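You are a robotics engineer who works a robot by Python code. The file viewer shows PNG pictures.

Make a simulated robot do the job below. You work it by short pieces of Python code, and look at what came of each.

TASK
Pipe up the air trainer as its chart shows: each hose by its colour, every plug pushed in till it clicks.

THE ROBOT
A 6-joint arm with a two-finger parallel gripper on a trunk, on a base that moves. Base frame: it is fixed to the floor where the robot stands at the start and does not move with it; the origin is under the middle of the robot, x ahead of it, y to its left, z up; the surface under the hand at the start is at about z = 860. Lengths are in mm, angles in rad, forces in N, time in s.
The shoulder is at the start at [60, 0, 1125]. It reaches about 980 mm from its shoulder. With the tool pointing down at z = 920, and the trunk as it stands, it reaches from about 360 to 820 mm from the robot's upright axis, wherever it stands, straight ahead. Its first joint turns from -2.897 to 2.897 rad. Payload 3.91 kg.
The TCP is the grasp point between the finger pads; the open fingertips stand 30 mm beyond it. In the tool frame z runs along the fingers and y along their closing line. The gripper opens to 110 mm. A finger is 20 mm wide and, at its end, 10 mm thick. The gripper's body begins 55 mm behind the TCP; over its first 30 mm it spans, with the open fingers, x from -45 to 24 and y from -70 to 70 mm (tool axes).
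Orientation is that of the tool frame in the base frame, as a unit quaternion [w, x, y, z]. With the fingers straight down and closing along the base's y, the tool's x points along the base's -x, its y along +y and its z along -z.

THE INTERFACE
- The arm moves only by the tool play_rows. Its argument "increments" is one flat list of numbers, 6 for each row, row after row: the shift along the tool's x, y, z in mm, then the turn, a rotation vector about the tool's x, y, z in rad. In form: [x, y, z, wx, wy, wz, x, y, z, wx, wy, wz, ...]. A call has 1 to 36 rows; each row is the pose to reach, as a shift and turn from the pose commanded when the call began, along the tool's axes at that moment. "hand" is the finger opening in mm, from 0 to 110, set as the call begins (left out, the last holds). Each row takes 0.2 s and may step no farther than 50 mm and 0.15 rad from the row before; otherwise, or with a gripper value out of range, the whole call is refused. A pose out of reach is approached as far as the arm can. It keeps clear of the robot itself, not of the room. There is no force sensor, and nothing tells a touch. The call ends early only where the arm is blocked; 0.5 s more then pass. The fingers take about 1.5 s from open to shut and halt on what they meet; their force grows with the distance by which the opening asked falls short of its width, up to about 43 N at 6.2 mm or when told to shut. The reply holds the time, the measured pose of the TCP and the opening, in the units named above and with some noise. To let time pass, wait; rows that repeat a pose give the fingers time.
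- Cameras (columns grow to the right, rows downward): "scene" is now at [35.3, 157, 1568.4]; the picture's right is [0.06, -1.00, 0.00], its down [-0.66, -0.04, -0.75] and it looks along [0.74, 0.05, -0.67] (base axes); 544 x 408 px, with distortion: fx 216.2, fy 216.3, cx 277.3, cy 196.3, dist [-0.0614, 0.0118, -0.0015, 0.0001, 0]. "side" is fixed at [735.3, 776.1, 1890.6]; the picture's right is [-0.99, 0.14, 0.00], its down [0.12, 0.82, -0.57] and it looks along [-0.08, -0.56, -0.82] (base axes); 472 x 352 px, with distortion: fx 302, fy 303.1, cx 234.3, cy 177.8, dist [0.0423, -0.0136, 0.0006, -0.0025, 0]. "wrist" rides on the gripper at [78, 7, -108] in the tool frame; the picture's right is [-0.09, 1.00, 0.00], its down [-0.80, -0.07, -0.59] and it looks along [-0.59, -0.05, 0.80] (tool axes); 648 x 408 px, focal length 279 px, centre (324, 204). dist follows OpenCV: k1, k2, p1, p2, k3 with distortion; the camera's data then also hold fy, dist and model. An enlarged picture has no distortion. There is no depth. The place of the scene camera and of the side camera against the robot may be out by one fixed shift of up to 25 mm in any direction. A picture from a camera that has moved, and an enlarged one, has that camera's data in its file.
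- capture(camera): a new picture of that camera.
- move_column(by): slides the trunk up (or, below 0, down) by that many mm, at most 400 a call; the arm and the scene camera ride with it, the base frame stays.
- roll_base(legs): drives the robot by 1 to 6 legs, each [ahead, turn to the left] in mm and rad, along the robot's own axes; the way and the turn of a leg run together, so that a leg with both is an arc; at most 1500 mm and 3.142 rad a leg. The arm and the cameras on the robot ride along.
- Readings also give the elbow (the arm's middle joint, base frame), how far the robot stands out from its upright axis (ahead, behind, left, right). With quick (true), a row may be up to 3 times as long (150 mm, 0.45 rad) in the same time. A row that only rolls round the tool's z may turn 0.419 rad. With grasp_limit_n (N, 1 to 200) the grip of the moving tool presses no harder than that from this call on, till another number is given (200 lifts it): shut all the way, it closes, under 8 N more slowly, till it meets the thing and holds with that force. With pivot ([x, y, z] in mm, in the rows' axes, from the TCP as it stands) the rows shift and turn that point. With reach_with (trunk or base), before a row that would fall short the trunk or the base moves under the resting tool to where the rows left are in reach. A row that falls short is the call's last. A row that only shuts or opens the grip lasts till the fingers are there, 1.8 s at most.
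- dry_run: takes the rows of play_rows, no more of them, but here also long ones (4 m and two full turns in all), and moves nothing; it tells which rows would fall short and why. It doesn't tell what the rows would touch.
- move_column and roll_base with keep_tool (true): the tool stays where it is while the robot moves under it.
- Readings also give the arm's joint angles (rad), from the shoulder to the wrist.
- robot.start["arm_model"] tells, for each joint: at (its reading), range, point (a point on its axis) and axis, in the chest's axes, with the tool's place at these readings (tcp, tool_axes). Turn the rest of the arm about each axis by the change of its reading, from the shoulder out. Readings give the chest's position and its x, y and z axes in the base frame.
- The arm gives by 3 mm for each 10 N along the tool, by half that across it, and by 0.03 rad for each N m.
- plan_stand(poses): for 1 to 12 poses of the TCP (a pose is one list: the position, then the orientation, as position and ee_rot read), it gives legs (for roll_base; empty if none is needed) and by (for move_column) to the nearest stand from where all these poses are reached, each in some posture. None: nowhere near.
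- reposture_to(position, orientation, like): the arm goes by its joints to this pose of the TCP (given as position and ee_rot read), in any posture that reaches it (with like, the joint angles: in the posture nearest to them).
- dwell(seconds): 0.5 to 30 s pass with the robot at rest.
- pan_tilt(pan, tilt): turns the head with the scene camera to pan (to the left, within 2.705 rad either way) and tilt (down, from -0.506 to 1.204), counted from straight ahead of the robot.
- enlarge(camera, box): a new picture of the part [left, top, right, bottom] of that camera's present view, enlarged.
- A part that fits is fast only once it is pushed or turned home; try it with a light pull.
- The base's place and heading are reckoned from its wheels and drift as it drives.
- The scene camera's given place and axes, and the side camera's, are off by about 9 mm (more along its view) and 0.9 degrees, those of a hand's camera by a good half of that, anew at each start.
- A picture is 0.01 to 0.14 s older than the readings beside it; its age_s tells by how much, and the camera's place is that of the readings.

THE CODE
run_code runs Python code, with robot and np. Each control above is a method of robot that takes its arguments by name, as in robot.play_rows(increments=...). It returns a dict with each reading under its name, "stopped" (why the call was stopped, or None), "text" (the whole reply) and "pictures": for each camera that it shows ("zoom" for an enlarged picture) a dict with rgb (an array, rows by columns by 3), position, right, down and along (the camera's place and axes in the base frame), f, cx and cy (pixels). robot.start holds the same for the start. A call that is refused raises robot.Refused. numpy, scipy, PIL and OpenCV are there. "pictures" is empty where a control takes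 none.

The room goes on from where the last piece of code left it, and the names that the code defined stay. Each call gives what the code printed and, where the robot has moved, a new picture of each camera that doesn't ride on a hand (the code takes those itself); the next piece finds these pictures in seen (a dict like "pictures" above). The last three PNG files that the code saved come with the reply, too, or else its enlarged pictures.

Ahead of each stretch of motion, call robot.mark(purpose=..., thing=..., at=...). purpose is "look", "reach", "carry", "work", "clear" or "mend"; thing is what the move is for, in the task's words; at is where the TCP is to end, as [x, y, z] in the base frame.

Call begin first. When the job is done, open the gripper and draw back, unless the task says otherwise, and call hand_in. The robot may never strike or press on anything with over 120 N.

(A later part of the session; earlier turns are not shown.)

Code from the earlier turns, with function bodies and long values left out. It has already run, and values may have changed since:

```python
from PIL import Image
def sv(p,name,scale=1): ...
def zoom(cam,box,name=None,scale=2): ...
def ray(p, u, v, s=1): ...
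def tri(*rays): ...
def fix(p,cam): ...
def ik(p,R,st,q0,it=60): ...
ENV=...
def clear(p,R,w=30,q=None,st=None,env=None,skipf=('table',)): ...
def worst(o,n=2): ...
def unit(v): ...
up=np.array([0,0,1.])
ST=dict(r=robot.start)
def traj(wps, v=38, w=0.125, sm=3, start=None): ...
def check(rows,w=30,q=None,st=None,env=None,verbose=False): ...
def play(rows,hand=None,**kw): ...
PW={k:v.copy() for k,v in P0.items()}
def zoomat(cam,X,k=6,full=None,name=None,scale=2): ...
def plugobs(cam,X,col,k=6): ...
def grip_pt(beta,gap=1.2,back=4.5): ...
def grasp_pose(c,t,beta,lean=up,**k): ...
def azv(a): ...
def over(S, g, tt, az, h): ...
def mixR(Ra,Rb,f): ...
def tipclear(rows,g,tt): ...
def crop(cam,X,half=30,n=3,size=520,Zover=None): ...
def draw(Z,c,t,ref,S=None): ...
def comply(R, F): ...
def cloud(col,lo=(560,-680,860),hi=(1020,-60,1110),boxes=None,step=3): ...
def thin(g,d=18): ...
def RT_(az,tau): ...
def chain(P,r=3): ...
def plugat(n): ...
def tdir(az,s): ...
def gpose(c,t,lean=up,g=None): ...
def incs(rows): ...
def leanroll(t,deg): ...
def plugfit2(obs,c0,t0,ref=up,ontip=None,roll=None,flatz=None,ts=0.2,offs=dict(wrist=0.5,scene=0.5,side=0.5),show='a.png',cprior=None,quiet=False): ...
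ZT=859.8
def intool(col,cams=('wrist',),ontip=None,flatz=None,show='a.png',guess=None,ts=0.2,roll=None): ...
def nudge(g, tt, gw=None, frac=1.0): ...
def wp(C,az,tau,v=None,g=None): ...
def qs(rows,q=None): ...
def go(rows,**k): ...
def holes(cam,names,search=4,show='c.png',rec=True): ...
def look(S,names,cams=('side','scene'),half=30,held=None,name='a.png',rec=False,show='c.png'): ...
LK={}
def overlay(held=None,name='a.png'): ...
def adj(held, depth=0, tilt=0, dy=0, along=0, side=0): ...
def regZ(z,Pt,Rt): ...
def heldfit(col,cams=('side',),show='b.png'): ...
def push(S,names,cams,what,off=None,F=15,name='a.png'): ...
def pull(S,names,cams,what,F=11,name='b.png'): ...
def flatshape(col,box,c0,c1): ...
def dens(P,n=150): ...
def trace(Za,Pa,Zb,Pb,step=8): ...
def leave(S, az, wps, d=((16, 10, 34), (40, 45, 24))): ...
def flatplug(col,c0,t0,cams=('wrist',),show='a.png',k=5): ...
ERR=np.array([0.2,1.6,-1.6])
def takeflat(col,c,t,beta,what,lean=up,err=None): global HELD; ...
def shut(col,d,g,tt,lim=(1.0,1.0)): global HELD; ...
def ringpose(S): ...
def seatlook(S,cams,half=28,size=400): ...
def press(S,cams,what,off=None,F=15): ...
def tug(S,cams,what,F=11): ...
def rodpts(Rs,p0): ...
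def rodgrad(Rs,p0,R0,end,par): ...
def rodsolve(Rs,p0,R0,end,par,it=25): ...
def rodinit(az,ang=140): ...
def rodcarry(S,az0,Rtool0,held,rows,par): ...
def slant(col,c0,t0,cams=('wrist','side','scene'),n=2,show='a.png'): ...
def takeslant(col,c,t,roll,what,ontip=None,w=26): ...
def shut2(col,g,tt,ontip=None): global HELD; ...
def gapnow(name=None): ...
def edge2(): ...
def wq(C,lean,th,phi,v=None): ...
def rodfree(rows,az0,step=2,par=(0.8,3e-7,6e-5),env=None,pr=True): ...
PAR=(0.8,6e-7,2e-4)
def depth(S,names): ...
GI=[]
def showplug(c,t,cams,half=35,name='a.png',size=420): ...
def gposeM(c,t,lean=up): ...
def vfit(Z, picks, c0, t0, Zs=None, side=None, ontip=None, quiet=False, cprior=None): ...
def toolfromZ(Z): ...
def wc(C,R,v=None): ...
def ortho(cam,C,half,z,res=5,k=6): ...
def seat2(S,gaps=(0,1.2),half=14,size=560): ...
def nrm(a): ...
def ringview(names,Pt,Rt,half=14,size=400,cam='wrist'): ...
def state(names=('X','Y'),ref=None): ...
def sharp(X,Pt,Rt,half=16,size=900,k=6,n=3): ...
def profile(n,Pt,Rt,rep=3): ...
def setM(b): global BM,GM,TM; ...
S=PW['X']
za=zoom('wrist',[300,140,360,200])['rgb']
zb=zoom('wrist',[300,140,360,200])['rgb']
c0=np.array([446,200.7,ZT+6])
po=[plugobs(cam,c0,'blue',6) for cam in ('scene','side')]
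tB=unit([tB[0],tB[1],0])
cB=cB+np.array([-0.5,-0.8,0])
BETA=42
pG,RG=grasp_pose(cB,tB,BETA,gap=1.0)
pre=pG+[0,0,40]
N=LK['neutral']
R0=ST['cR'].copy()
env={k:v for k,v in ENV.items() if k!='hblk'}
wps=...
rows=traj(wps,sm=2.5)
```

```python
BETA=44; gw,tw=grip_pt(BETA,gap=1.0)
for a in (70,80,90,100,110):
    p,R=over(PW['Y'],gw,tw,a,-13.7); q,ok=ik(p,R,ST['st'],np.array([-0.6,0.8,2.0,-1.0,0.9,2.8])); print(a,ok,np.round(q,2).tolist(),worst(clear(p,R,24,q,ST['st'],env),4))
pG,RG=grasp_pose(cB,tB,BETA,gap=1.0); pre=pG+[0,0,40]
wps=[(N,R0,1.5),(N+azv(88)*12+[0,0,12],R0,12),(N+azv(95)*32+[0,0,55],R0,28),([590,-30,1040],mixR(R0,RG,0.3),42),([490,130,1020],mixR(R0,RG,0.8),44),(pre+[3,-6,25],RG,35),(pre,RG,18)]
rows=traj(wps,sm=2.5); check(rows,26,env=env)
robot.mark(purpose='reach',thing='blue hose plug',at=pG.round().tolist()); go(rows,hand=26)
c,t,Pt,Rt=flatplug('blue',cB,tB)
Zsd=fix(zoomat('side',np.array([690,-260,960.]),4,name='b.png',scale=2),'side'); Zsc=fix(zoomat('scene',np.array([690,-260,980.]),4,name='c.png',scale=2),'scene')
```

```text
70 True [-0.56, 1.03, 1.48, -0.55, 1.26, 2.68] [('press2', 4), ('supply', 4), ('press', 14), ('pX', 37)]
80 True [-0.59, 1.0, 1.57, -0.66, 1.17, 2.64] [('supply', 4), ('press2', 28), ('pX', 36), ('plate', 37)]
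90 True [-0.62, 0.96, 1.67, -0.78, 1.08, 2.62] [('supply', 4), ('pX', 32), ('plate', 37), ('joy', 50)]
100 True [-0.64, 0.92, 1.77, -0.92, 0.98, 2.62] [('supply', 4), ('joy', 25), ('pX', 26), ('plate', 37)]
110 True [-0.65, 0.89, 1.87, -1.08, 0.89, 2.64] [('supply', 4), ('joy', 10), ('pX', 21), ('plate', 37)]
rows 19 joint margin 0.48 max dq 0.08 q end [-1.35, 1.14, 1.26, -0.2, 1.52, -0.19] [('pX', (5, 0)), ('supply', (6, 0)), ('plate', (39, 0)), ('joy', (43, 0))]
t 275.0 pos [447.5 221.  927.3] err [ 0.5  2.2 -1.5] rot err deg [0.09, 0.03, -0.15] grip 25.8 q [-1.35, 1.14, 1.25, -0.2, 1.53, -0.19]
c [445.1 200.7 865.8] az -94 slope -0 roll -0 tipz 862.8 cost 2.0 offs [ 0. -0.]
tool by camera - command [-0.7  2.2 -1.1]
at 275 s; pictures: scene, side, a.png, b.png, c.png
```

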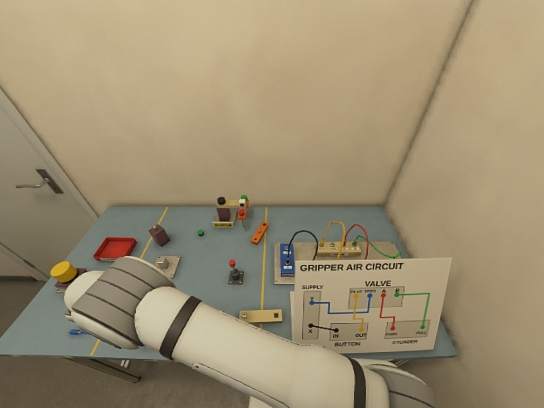

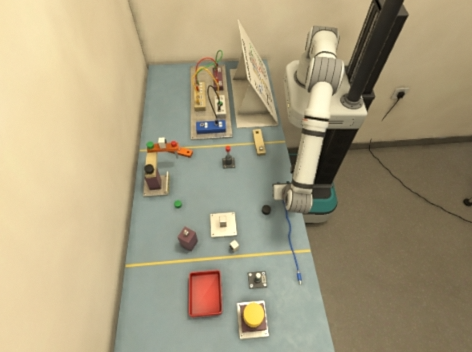

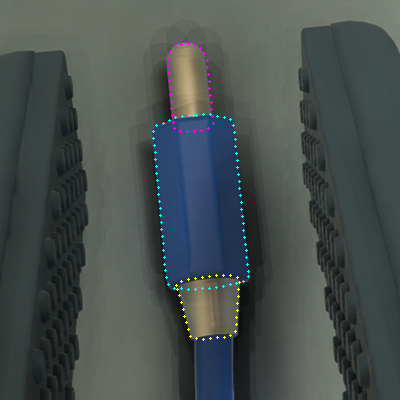

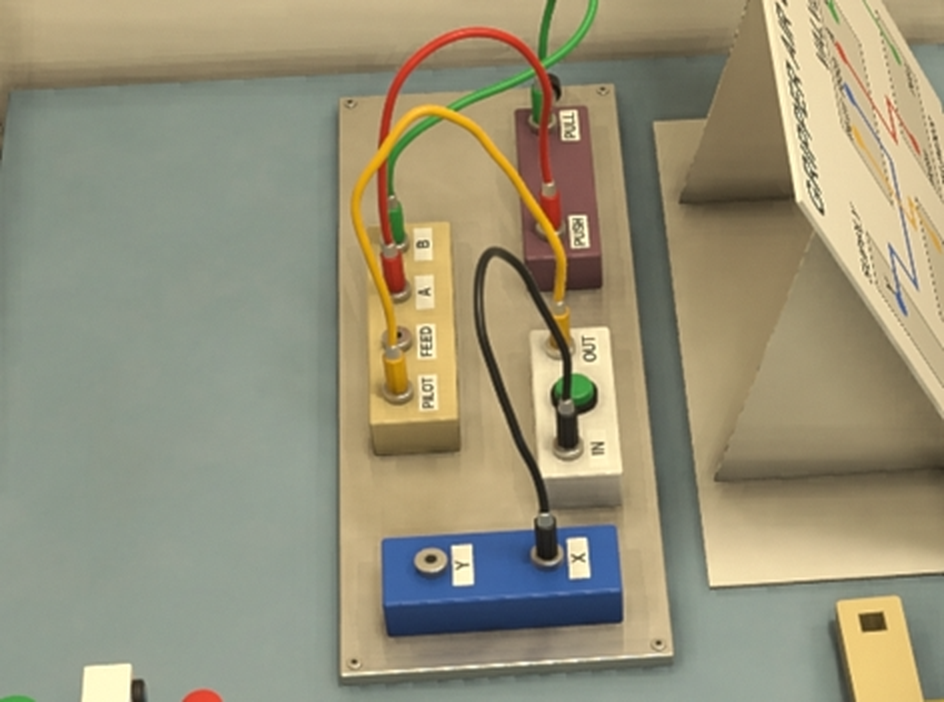

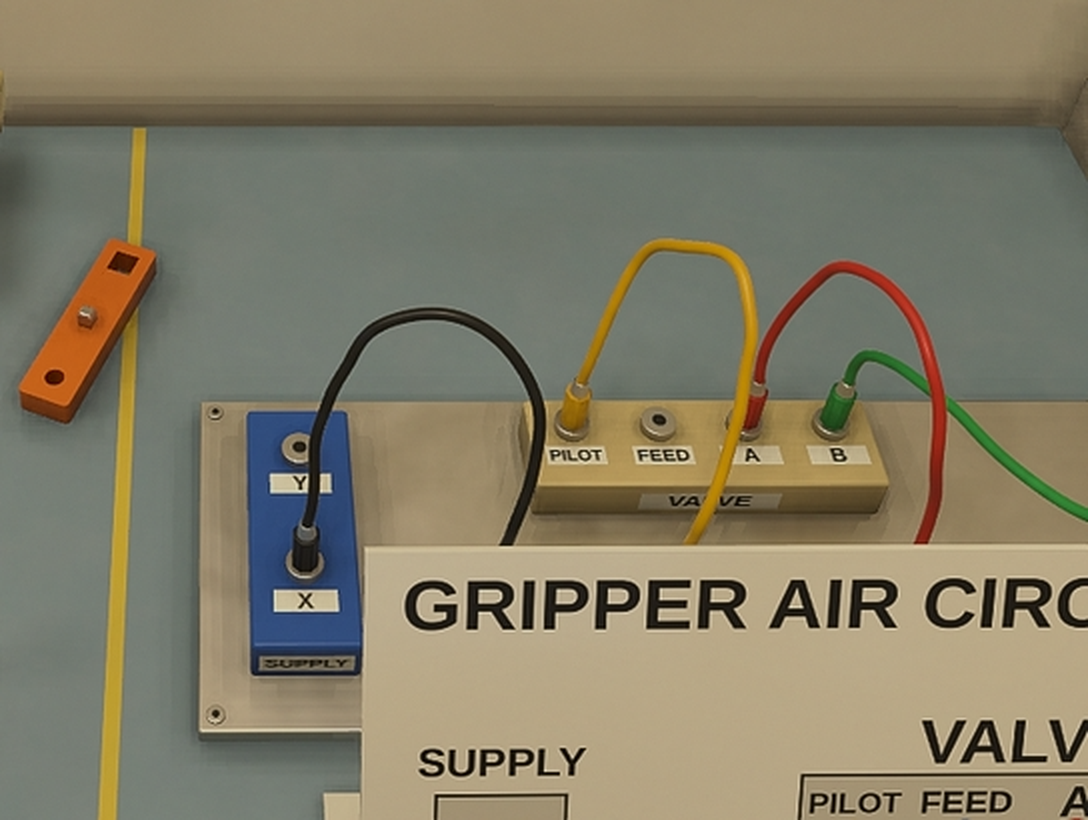

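```python
Ps=[(545,512),(540,480),(520,435),(495,375),(480,320),(481,275),(497,251),(520,268),(545,310),(563,355),(568,400)]
Pc=[(309,525),(313,480),(320,420),(345,365),(375,330),(430,313),(480,328),(520,365),(540,415),(535,470),(508,542)]
HK=trace(Zsd,Ps,Zsc,Pc); print(HK.round()[::2].tolist())
ENV['hblk']=chain(np.vstack([[PW['X']+[0,0,25]],HK[::2],[PW['IN']+[0,0,25]]]))
cB,tB=c,t; pG,RG=grasp_pose(cB,tB,BETA,gap=1.0); pc=pG-np.array([-0.7,1.8,-2.8])
rows=traj([(pc+[0,0,12],RG,20),(pc,RG,8)],sm=1.5,w=0.1); check(rows,26); play(rows)
Z=crop('wrist',cB,28,size=800); Pt,Rt=toolfromZ(Z); Z['rgb']=(255*(Z['rgb']/255.)**0.75).astype(np.uint8)
Image.fromarray(np.hstack([Z['rgb'],draw(Z,Pt+Rt@gw,Rt@tw,up)])).save('a.png'); print(Pt-pG,gw)
g,tt=intool('blue',flatz=ZT+6,roll=0,guess=(gw,tw),show=None); print(ST['cR']@(g-gw))
g2,tt2=intool('blue',roll=0,guess=(gw,tw),ts=0.01,show=None); print(ST['cR']@(g2-gw))
```

```text
[[662.0, -154.0, 933.0], [666.0, -156.0, 966.0], [675.0, -158.0, 995.0], [682.0, -167.0, 1019.0], [686.0, -180.0, 1039.0], [685.0, -202.0, 1052.0], [676.0, -225.0, 1050.0], [667.0, -243.0, 1033.0], [655.0, -251.0, 1006.0], [645.0, -248.0, 979.0], [639.0, -241.0, 951.0]]
rows 5 joint margin 0.49 max dq 0.02 q end [-1.35, 1.21, 1.23, -0.21, 1.48, -0.19] [('cap', (37, 4)), ('table', (45, 4)), ('p1', (137, 4)), ('key', (167, 4))]
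t 276.3 pos [445.2 220.2 891.5] err [-1.9  2.4 -0.1] rot err deg [0.02, 0.0, -0.21] grip 25.8 q [-1.35, 1.21, 1.22, -0.21, 1.49, -0.19]
[-0.4  0.3  1.4] [-3.4  0.  29.6]
in tool: centre [-4.  -0.4 31.2] beta 44.0 side -0.3 world [444.9 200.3 865.7]
[ 0.3 -0.8 -1.5]
in tool: centre [-4.3 -0.4 31.7] beta 44.0 side -0.1 world [444.9 200.1 865.1]
[ 0.3 -0.9 -2.1]
at 276 s; pictures: scene, side, a.png
```

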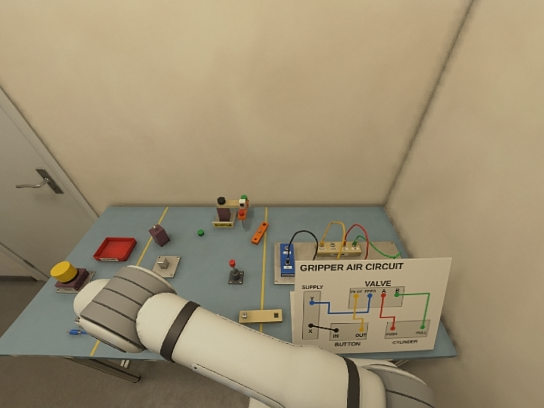

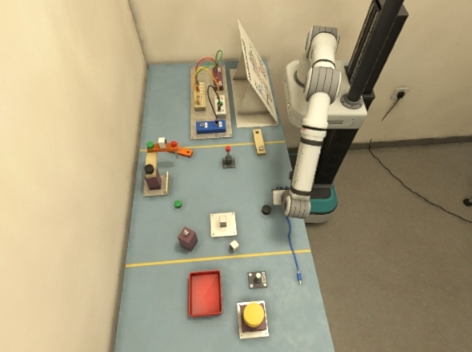

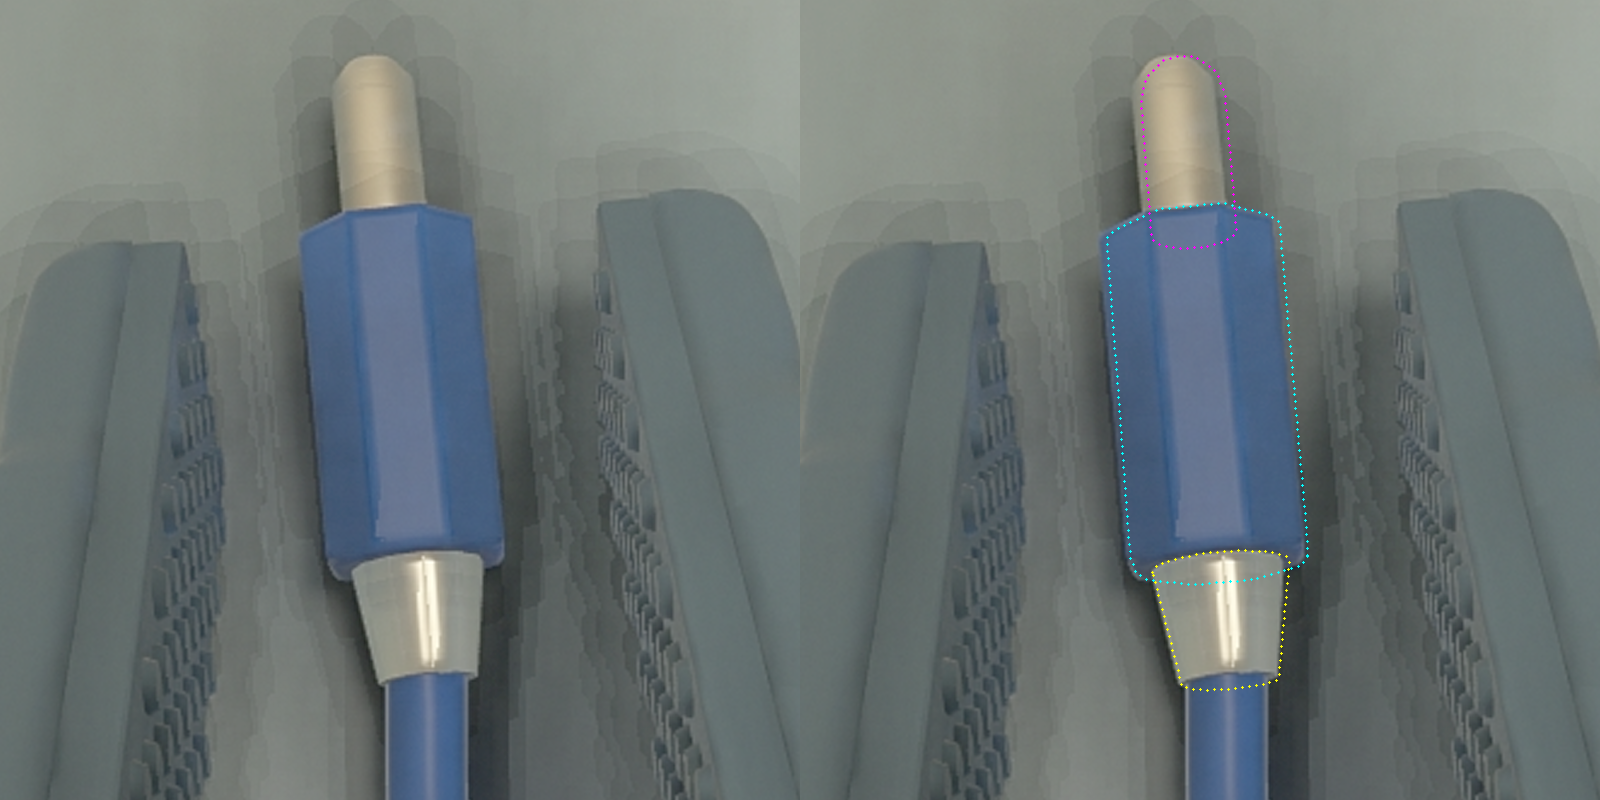

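```python
d=np.array([0.3,-0.6,-1.4]); R=ST['cR'].copy(); play([(ST['cp']+d,R)]*3,hand=0)
g,tt=intool('blue',flatz=ZT+6,roll=0,guess=(gw,tw),show='b.png'); g2,tt2=intool('blue',roll=0,guess=(gw,tw),ts=0.01,show=None)
HELD=(np.array([g[0],0,g[2]]),unit(tw+[0,0.003,0])); print(HELD,gw)
S=PW['Y']; env=dict(ENV); az=88
pE,RE=over(S,*HELD,az,8); pE=pE-np.array([0,2.4,-1.8]); R0=ST['cR'].copy(); C0=ST['cp']+R0@HELD[0]; CE=pE+RE@HELD[0]
wps=[wc(C0+[0,0,22],R0,18),wp([440,195,990],-94,-25,40),wp([432,170,1135],-98,0,44),wp([475,110,1225],-125,12,44),wp([600,0,1255],-175,20,44),
     wq([720,-130,1240],130,22,-15,44),wq([785,-225,1170],100,22,-35,38),wq([790,-240,1120],95,22,-38,24)]
rows=traj(wps,sm=2.5,w=0.135); check(rows,11,env=env); print(qs(rows)[::3].round(2).tolist())
w2=[wq([788,-238,1085],94,22,-38,20),wq([760,-203,1005],91,13,-38,26),wq(CE+[5,-6,18],az,3,-38,22),(pE,RE,11)]
r2=traj(w2,sm=2,w=0.12,start=rows[-1]); check(r2,11,q=qs(rows)[-1],env=env)
out=rodfree((rows+r2)[6:],86,step=2,par=PAR,env=env)
```

```text
t 277.0 pos [445.8 218.9 888.9] err [-1.6  1.7 -1.3] rot err deg [0.02, -0.02, 0.15] grip 10.7 q [-1.36, 1.21, 1.23, -0.21, 1.48, -0.19]
in tool: centre [-3.7 -0.1 29.6] beta 44.1 side 0.9 world [445.3 199.8 865.8]
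in tool: centre [-3.7 -0.1 29.7] beta 44.1 side 0.5 world [445.3 199.8 865.7]
(array([-3.7,  0. , 29.6]), array([0.7, 0. , 0.7])) [-3.4  0.  29.6]
rows 34 joint margin 0.51 max dq 0.14 q end [-0.36, 0.69, 1.41, -0.48, 1.38, 1.76] [('cap', (39, 0)), ('table', (47, 0)), ('hblk', (113, 33)), ('hyel', (127, 33))]
[[-1.35, 1.2, 1.23, -0.21, 1.49, -0.19], [-1.34, 0.94, 1.48, -0.18, 1.31, -0.21], [-1.29, 0.52, 1.81, -0.09, 1.03, -0.27], [-1.21, 0.19, 1.98, 0.0, 0.91, -0.23], [-1.09, 0.0, 2.04, -0.02, 0.89, 0.03], [-0.97, -0.04, 2.05, -0.12, 0.87, 0.35], [-0.85, -0.03, 2.02, -0.24, 0.89, 0.69], [-0.76, 0.07, 1.92, -0.39, 1.01, 1.02], [-0.66, 0.22, 1.77, -0.48, 1.18, 1.3], [-0.52, 0.41, 1.6, -0.51, 1.32, 1.52], [-0.38, 0.62, 1.43, -0.49, 1.41, 1.69], [-0.36, 0.69, 1.41, -0.48, 1.38, 1.76]]
rows 13 joint margin 0.40 max dq 0.10 q end [-0.61, 0.92, 1.67, -0.75, 1.12, 2.6] [('supply', (28, 12)), ('hblk', (35, 9)), ('pX', (42, 12)), ('press2', (48, 10))]
0 plug [ 436.  183. 1059.] free tip [460. 413. 837.] [('cap', 106), ('p1', 196)] hand 61
2 plug [ 437.  165. 1134.] free tip [459. 283. 877.] [('cap', 53), ('p1', 187)] hand 60
4 plug [ 456.  137. 1185.] free tip [501. 248. 936.] [('cap', 58), ('p1', 148)] hand 60
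6 plug [ 482.  106. 1222.] free tip [554. 202. 979.] [('cap', 112), ('p1', 130)] hand 60
8 plug [ 518.   74. 1235.] free tip [612. 150. 995.] [('joy', 101), ('p1', 146)] hand 60
10 plug [ 556.   41. 1244.] free tip [ 665.   91. 1007.] [('joy', 55), ('press2', 166)] hand 60
12 plug [ 592.    7. 1252.] free tip [ 711.   26. 1017.] [('joy', 72), ('press2', 108)] hand 60
14 plug [ 628.  -29. 1251.] free tip [ 749.  -29. 1017.] [('press2', 81), ('press', 91)] hand 60
16 plug [ 662.  -66. 1247.] free tip [ 782.  -78. 1014.] [('press2', 85), ('press', 96)] hand 60
18 plug [ 695. -102. 1243.] free tip [ 813. -126. 1010.] [('press2', 115), ('supply', 117)] hand 60
20 plug [ 728. -142. 1230.] free tip [ 842. -179.  998.] [('supply', 124), ('plate', 137)] hand 59
22 plug [ 761. -190. 1196.] free tip [ 867. -246.  964.] [('plate', 126), ('valve', 127)] hand 59
24 plug [ 784. -226. 1158.] free tip [ 883. -296.  926.] [('wallB', 115), ('plate', 117)] hand 59
26 plug [ 790. -239. 1125.] free tip [ 885. -313.  893.] [('plate', 109), ('wallB', 112)] hand 59
28 plug [ 790. -240. 1115.] free tip [ 884. -314.  883.] [('plate', 107), ('wallB', 112)] hand 59
30 plug [ 786. -235. 1082.] free tip [ 889. -317.  858.] [('wallB', 106), ('plate', 111)] hand 59
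32 plug [ 772. -218. 1040.] free tip [ 897. -319.  853.] [('hblk', 86), ('wallB', 96)] hand 59
34 plug [ 757. -199. 1001.] free tip [ 910. -323.  863.] [('hblk', 71), ('wallB', 85)] hand 56
36 plug [ 740. -177.  971.] free tip [ 886. -299.  818.] [('hblk', 58), ('supply', 84)] hand 57
38 plug [ 728. -163.  947.] free tip [ 907. -312.  822.] [('hblk', 51), ('supply', 60)] hand 58
40 plug [ 726. -160.  938.] free tip [ 921. -336.  862.] [('hblk', 49), ('supply', 51)] hand 55
40 plug [ 726. -160.  938.] free tip [ 914. -344.  862.] [('hblk', 49), ('supply', 51)] hand 55
at 277 s; pictures: scene, side, b.png
```

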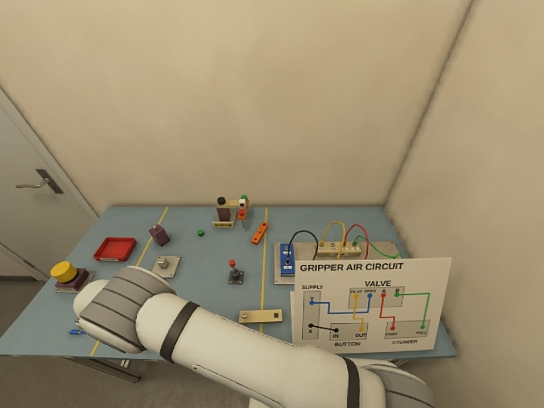

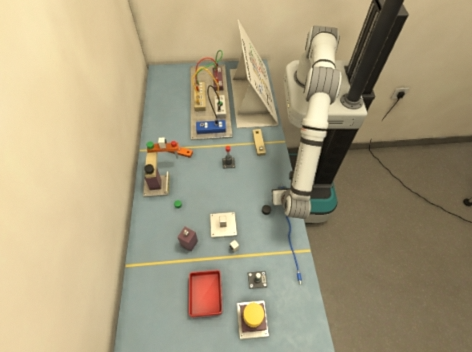

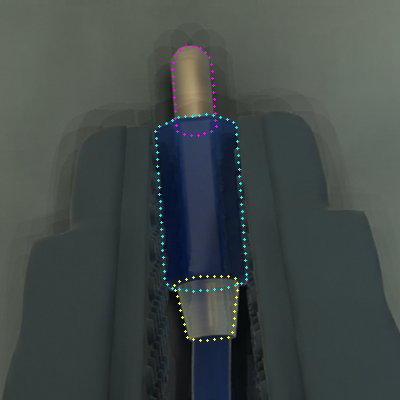

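```python
wps=[wc(C0+[0,0,22],R0,18),wp([440,195,990],-94,-25,40),wp([430,172,1150],-98,0,44),wp([470,110,1245],-123,12,44),wp([600,0,1275],-175,20,44),
     wq([720,-125,1250],132,22,-10,44),wq([775,-205,1175],102,22,-22,38),wq([780,-218,1120],96,22,-24,22)]
rows=traj(wps,sm=2.5,w=0.135); check(rows,11,env=env)
robot.mark(purpose='carry',thing='blue hose plug to Y',at=(pE+ERR).round().tolist()); go(rows)
```

```text
rows 34 joint margin 0.52 max dq 0.14 q end [-0.42, 0.71, 1.41, -0.53, 1.45, 1.79] [('cap', (39, 0)), ('table', (47, 0)), ('hblk', (101, 33)), ('p1', (136, 0))]
t 284.2 pos [ 785.8 -196.  1141. ] err [ 1.   2.1 -0.8] rot err deg [-0.1, -0.07, 0.0] grip 10.7 q [-0.42, 0.7, 1.42, -0.52, 1.44, 1.79]
at 284 s; pictures: scene, side
```

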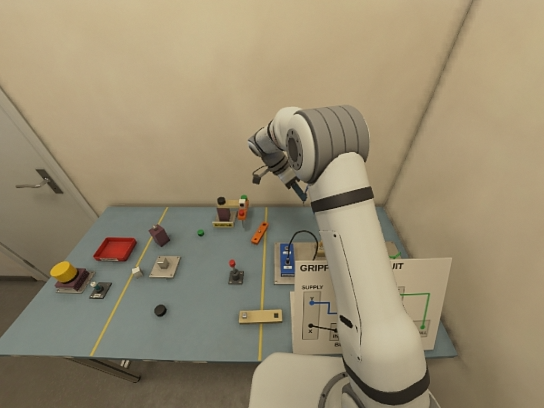

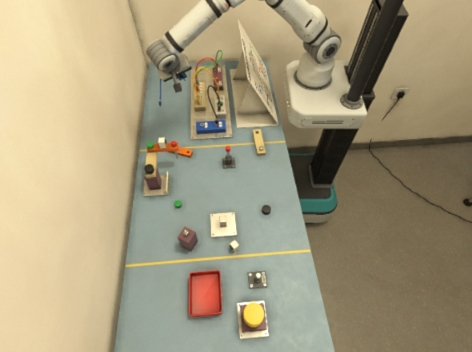

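```python
w=robot.capture(camera='wrist')['pictures']['wrist']; sv(w,'w.png',2); z=zoom('side',[130,55,230,130],'a.png',2)
```

```text
at 286 s; pictures: w.png, a.png
```

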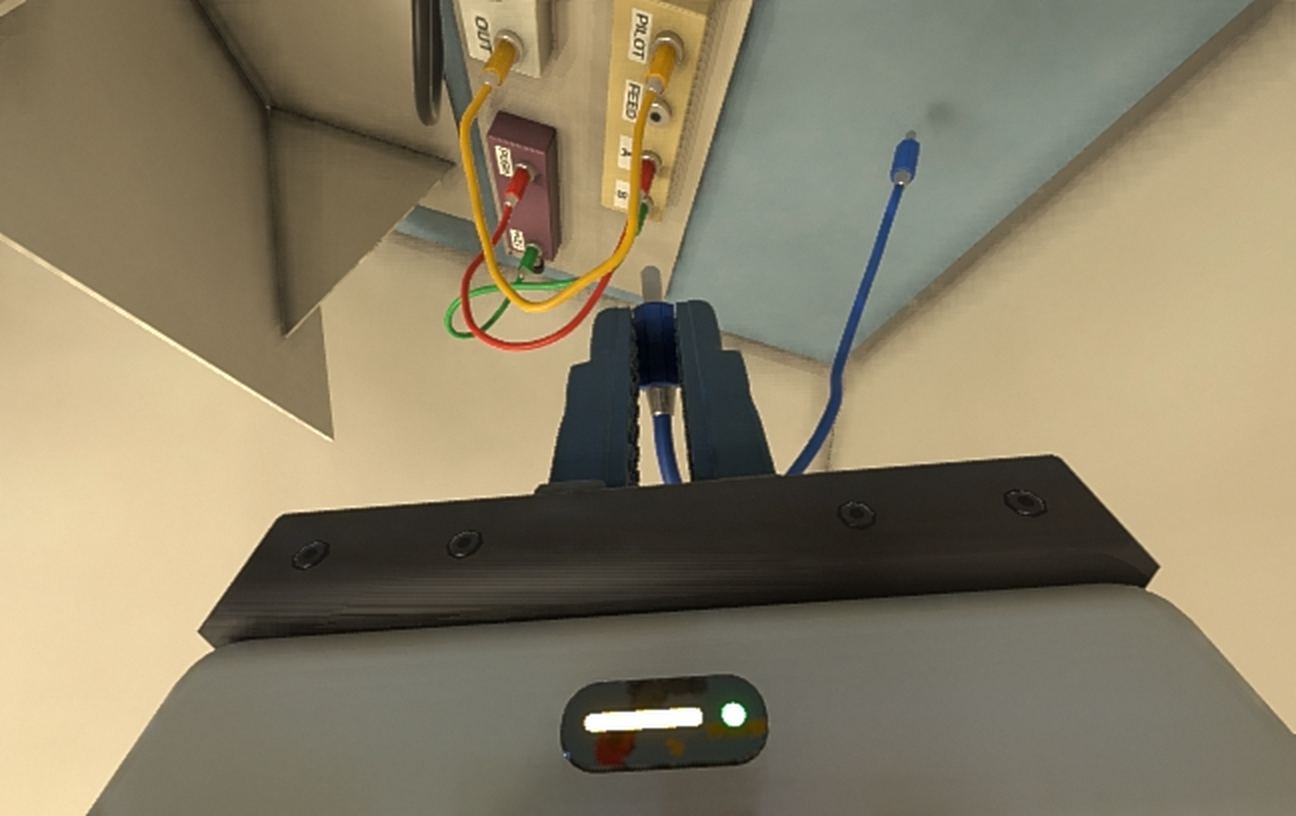

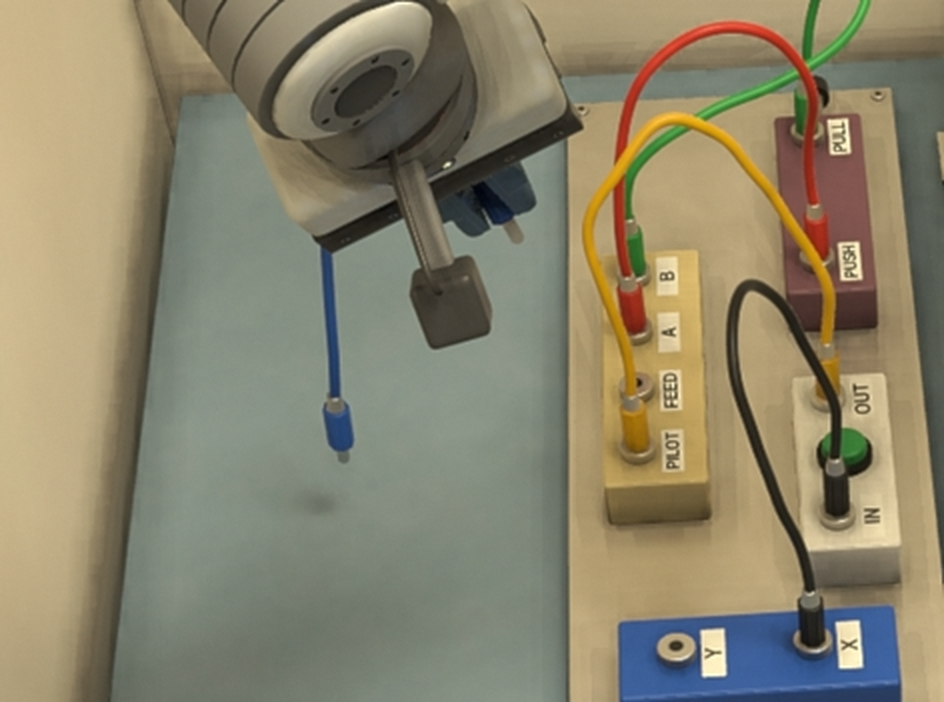

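```python
Xf=tri(ray(fix(w,'wrist'),912/2,131/2),ray(fix(z,'side'),345/2,461/2)); Cn=ST['cp']+ST['cR']@HELD[0]; print(Xf,Cn); zt=Cn[2]-(Xf[0][2]-ZT); e=Xf[0]-S; print(zt,np.degrees(np.arctan2(e[1],e[0])),np.hypot(*e[:2]))
wps=[wq([778,-220,zt-5],95,22,-26,20),wq([752,-193,1005],91,13,-32,26),wq(CE+[4,-5,18],az,3,-35,22),(pE,RE,11)]
rows=traj(wps,sm=2,w=0.12); check(rows,11,env=env); print(tipclear(rows,*HELD))
```

```text
(array([ 878.4, -310.5,  898.6]), [1.4, 1.4]) [ 780. -218. 1120.]
1081.1965556776418 -45.092989040337656 215.87726626968507
rows 13 joint margin 0.40 max dq 0.11 q end [-0.61, 0.92, 1.67, -0.75, 1.12, 2.6] [('supply', (28, 12)), ('hblk', (35, 9)), ('pX', (42, 12)), ('press2', (48, 9))]
{'supply': 10}
at 286 s; pictures: none, as the robot has not moved
```

```python
go(rows)
w=robot.capture(camera='wrist')['pictures']['wrist']; sv(w,'w.png',2)
Pt,Rt=look(S,['Y','FEED'],cams=('side','scene'),half=25)
zoomat('side',np.array([790,-250,940.]),2.8,name='c.png',scale=2);
```

```text
t 291.9 pos [ 727.8 -136.2  954. ] err [ 1.1  0.6 -2.7] rot err deg [0.12, -0.25, 0.09] grip 10.7 q [-0.61, 0.92, 1.67, -0.75, 1.11, 2.6]
Y off [-1.3 -1.7] dia [3.3 7. ] exp [3.3 7. ] ok
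FEED off [-6.   3.6] dia [ 9.4 11.2] exp [1.6 7. ] REJECT
registered tool [ 726.7 -137.2  953.9] cmd [ 726.7 -136.8  956.7] read [ 727.8 -136.2  954. ] cost 1.3
tip - socket [ 0.1 -2.6  6.8] axis [0.006, 0.006, -1.0]
at 292 s; pictures: scene, side, w.png, a.png, c.png
```

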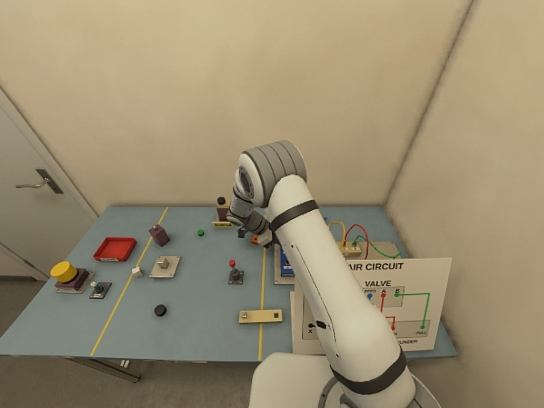

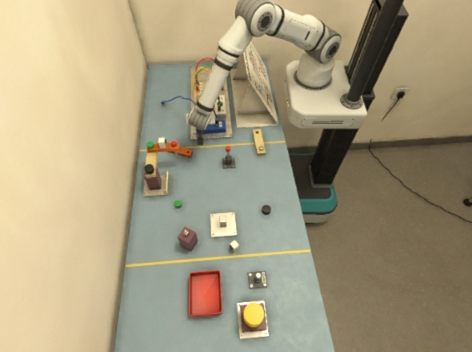

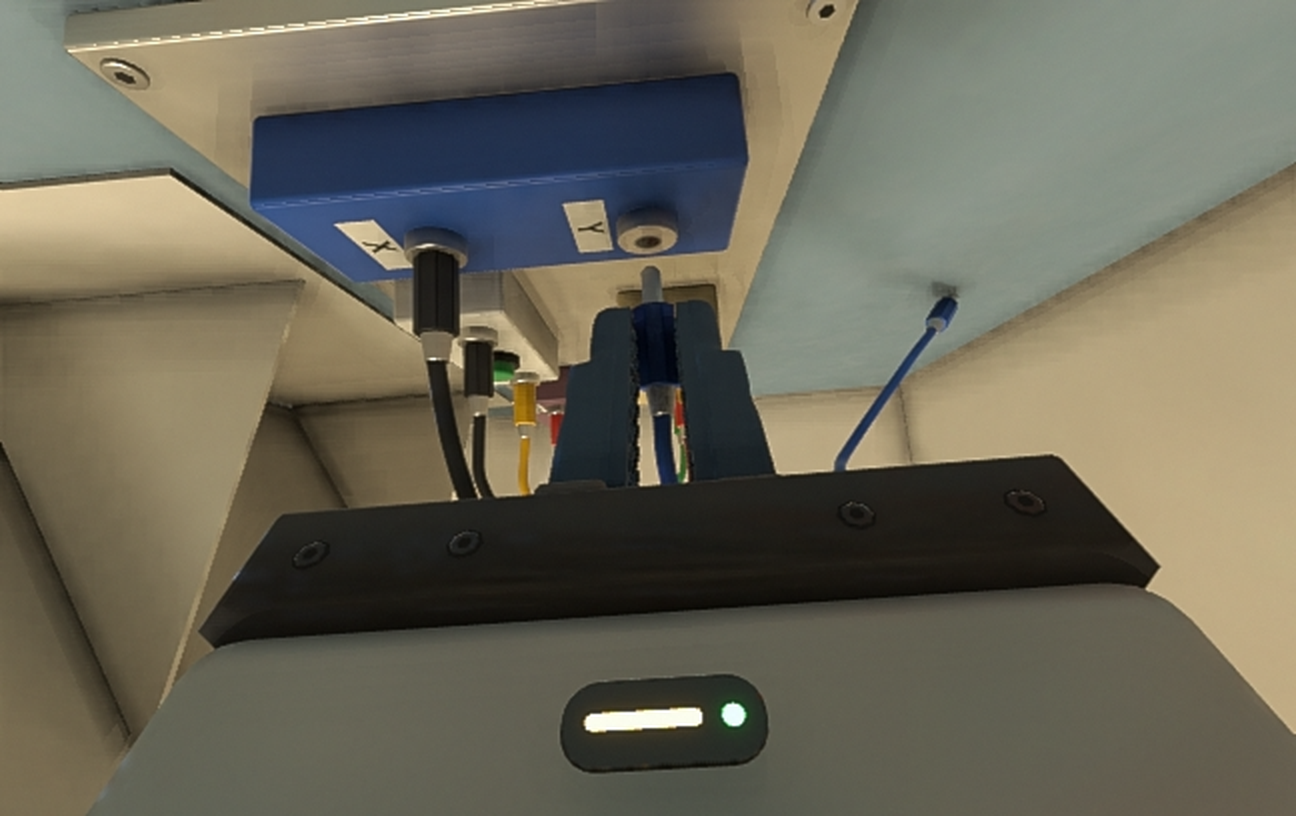

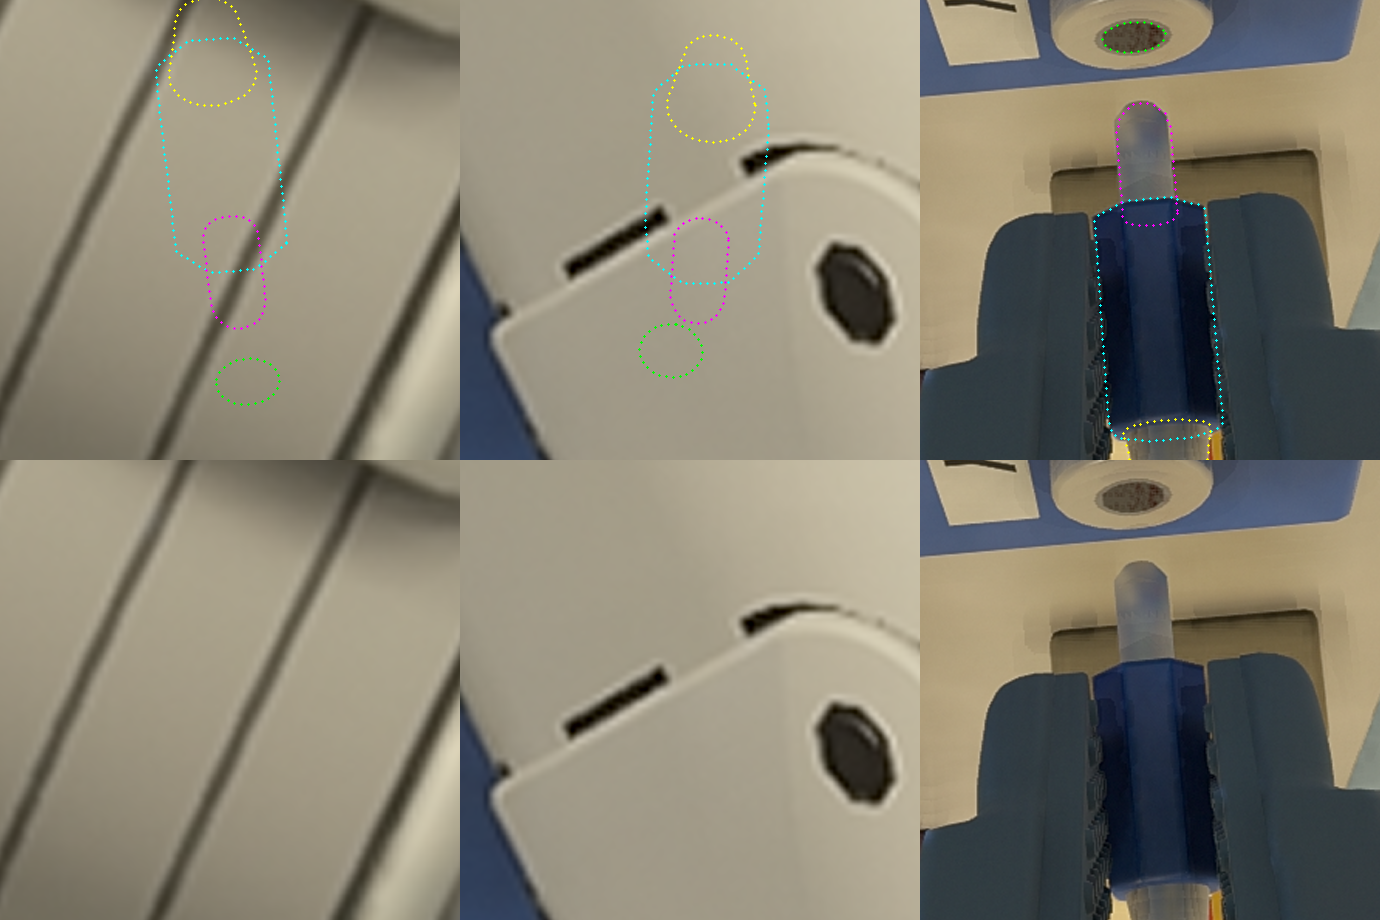

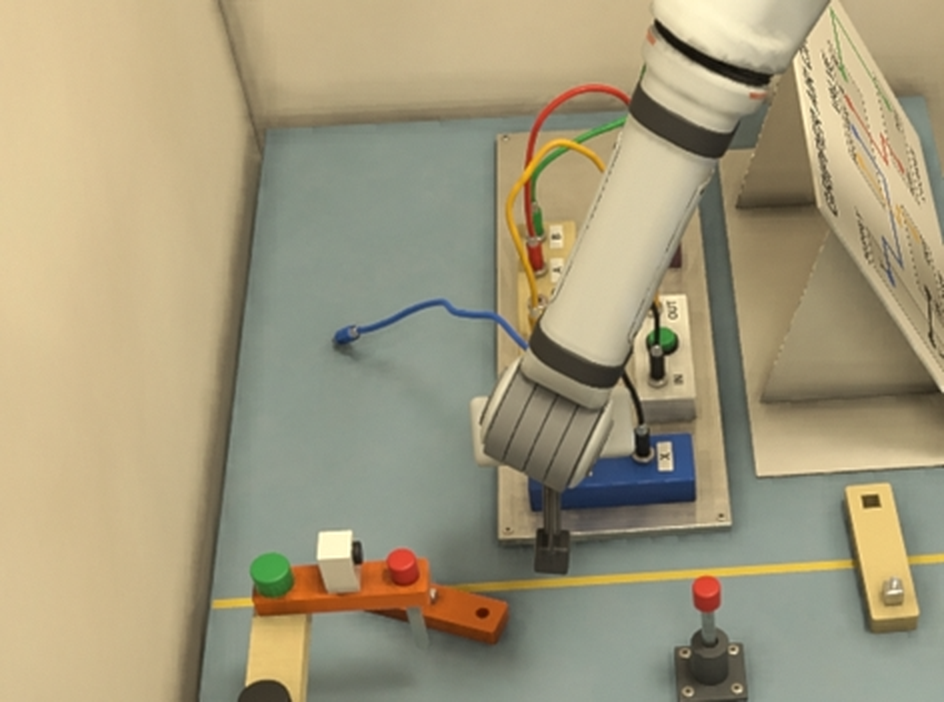

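```python
Image.fromarray(ringview(['Y','X','IN','OUT'],Pt,Rt)).save('a.png')
Image.fromarray(np.hstack([profile(n,Pt,Rt) for n in ('X','IN','OUT')])).resize((1085,840),Image.LANCZOS).save('b.png')
```

```text
X elev 25.1 3.7*tan 1.73 [(np.float64(-8.0), np.float32(-0.4)), (np.float64(-7.12), np.float32(-0.7)), (np.float64(-6.7), np.float32(-0.9)), (np.float64(-6.35), np.float32(-3.5)), (np.float64(-5.82), np.float32(1.4)), (np.float64(-5.52), np.float32(1.8)), (np.float64(-4.87), np.float32(0.6)), (np.float64(-2.15), np.float32(-0.5)), (np.float64(-1.72), np.float32(0.5)), (np.float64(-1.52), np.float32(-0.7)), (np.float64(-0.72), np.float32(2.9)), (np.float64(-0.47), np.float32(2.5)), (np.float64(-0.15), np.float32(-9.0)), (np.float64(0.3), np.float32(-2.1)), (np.float64(0.48), np.float32(2.0)), (np.float64(0.85), np.float32(-11.9)), (np.float64(1.48), np.float32(4.6))]
IN elev 17.2 3.7*tan 1.15 [(np.float64(-7.6), np.float32(-0.7)), (np.float64(-7.0), np.float32(-1.1)), (np.float64(-6.5), np.float32(-6.2)), (np.float64(-6.2), np.float32(0.6)), (np.float64(-5.07), np.float32(1.6)), (np.float64(-0.85), np.float32(3.3)), (np.float64(-0.42), np.float32(-8.2)), (np.float64(0.1), np.float32(-3.9)), (np.float64(0.48), np.float32(3.9)), (np.float64(0.78), np.float32(-13.7)), (np.float64(1.03), np.float32(1.8)), (np.float64(1.38), np.float32(4.2)), (np.float64(1.98), np.float32(0.7)), (np.float64(2.25), np.float32(0.5))]
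OUT elev 13.2 3.7*tan 0.87 [(np.float64(-7.22), np.float32(-0.6)), (np.float64(-6.52), np.float32(-5.4)), (np.float64(-4.62), np.float32(1.4)), (np.float64(-3.62), np.float32(0.5)), (np.float64(-1.02), np.float32(3.6)), (np.float64(-0.5), np.float32(-6.2)), (np.float64(0.18), np.float32(-8.4)), (np.float64(0.5), np.float32(3.2)), (np.float64(0.78), np.float32(4.1)), (np.float64(1.98), np.float32(0.6)), (np.float64(2.23), np.float32(0.4)), (np.float64(3.23), np.float32(0.5))]
at 292 s; pictures: a.png, b.png
```

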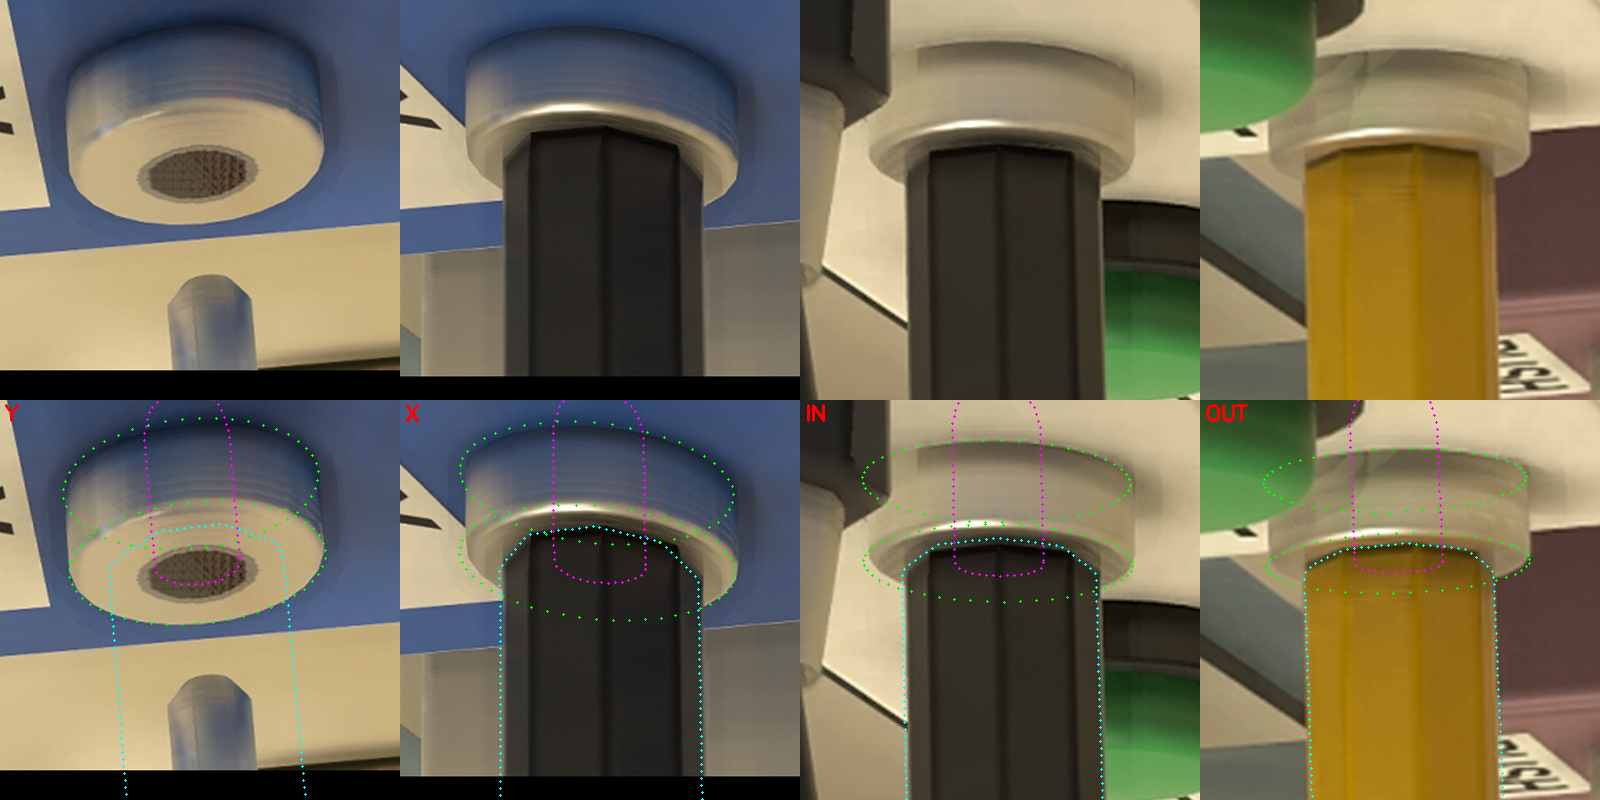

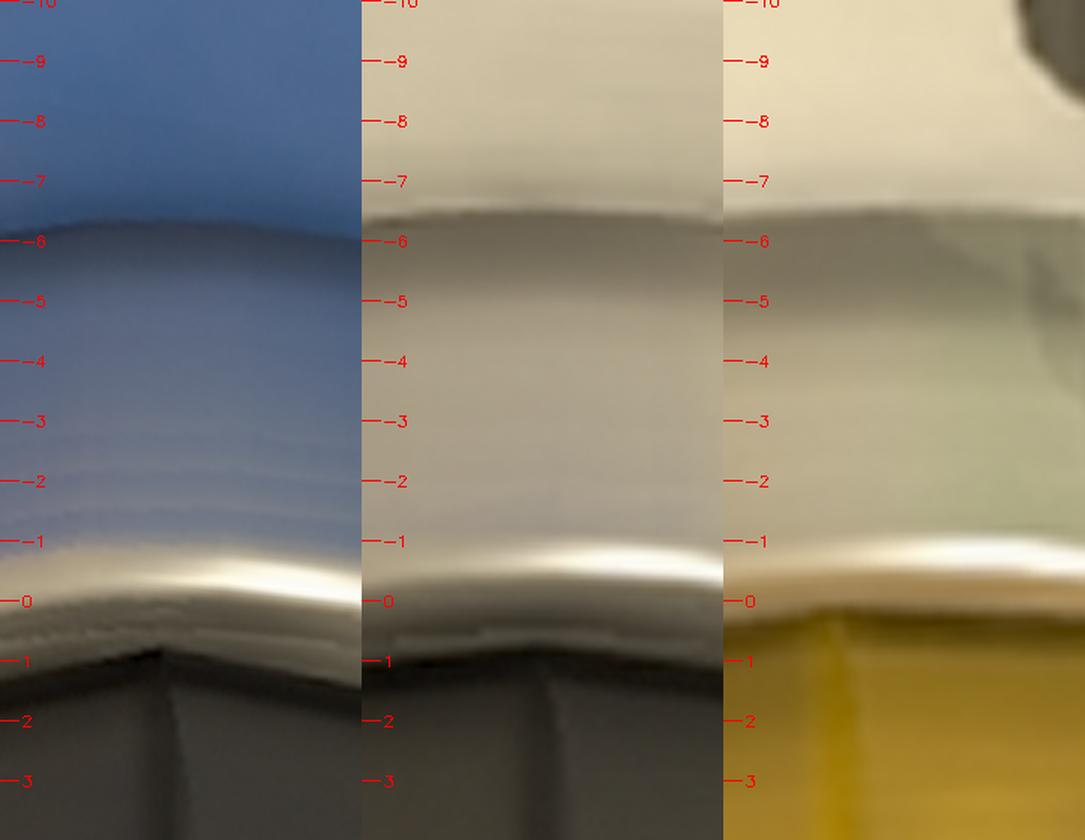

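```python
dz=press(S,(),'blue hose plug into Y',off=(0.1,-2.0),F=26)
z=zoom('wrist',[285,112,375,169]); GI.append(z['rgb'][:,170:450])
def seated_pose(S): Rt=ST['R']; return S+[0,0,-13.7]-Rt@(HELD[0]+25*HELD[1]),Rt
Pt,Rt=seated_pose(S)
Image.fromarray(np.hstack([nrm(a) for a in [GI[7],GI[-1]]])).resize((1120,816),Image.LANCZOS).save('b.png'); Image.fromarray(profile('Y',Pt,Rt)).resize((360,840)).save('c.png')
```

```text
t 294.4 pos [ 727.  -133.1  934.3] err [0.4 3.7 4. ] rot err deg [-0.1, -0.32, 0.12] grip 10.7 q [-0.61, 0.96, 1.65, -0.76, 1.1, 2.63]
tool z read 934.3, seated would be 933.2
Y elev 19.7 3.7*tan 1.32 [(np.float64(-6.45), np.float32(-2.0)), (np.float64(-6.15), np.float32(2.0)), (np.float64(-5.75), np.float32(1.6)), (np.float64(-5.4), np.float32(2.3)), (np.float64(-4.8), np.float32(0.9)), (np.float64(-2.77), np.float32(0.5)), (np.float64(-1.6), np.float32(0.4)), (np.float64(-1.37), np.float32(-0.4)), (np.float64(-0.9), np.float32(1.2)), (np.float64(-0.47), np.float32(-0.5)), (np.float64(0.33), np.float32(-4.3)), (np.float64(0.55), np.float32(1.7)), (np.float64(0.83), np.float32(-14.8)), (np.float64(1.38), np.float32(4.8)), (np.float64(2.23), np.float32(0.7))]
at 294 s; pictures: scene, side, a.png, b.png, c.png
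```

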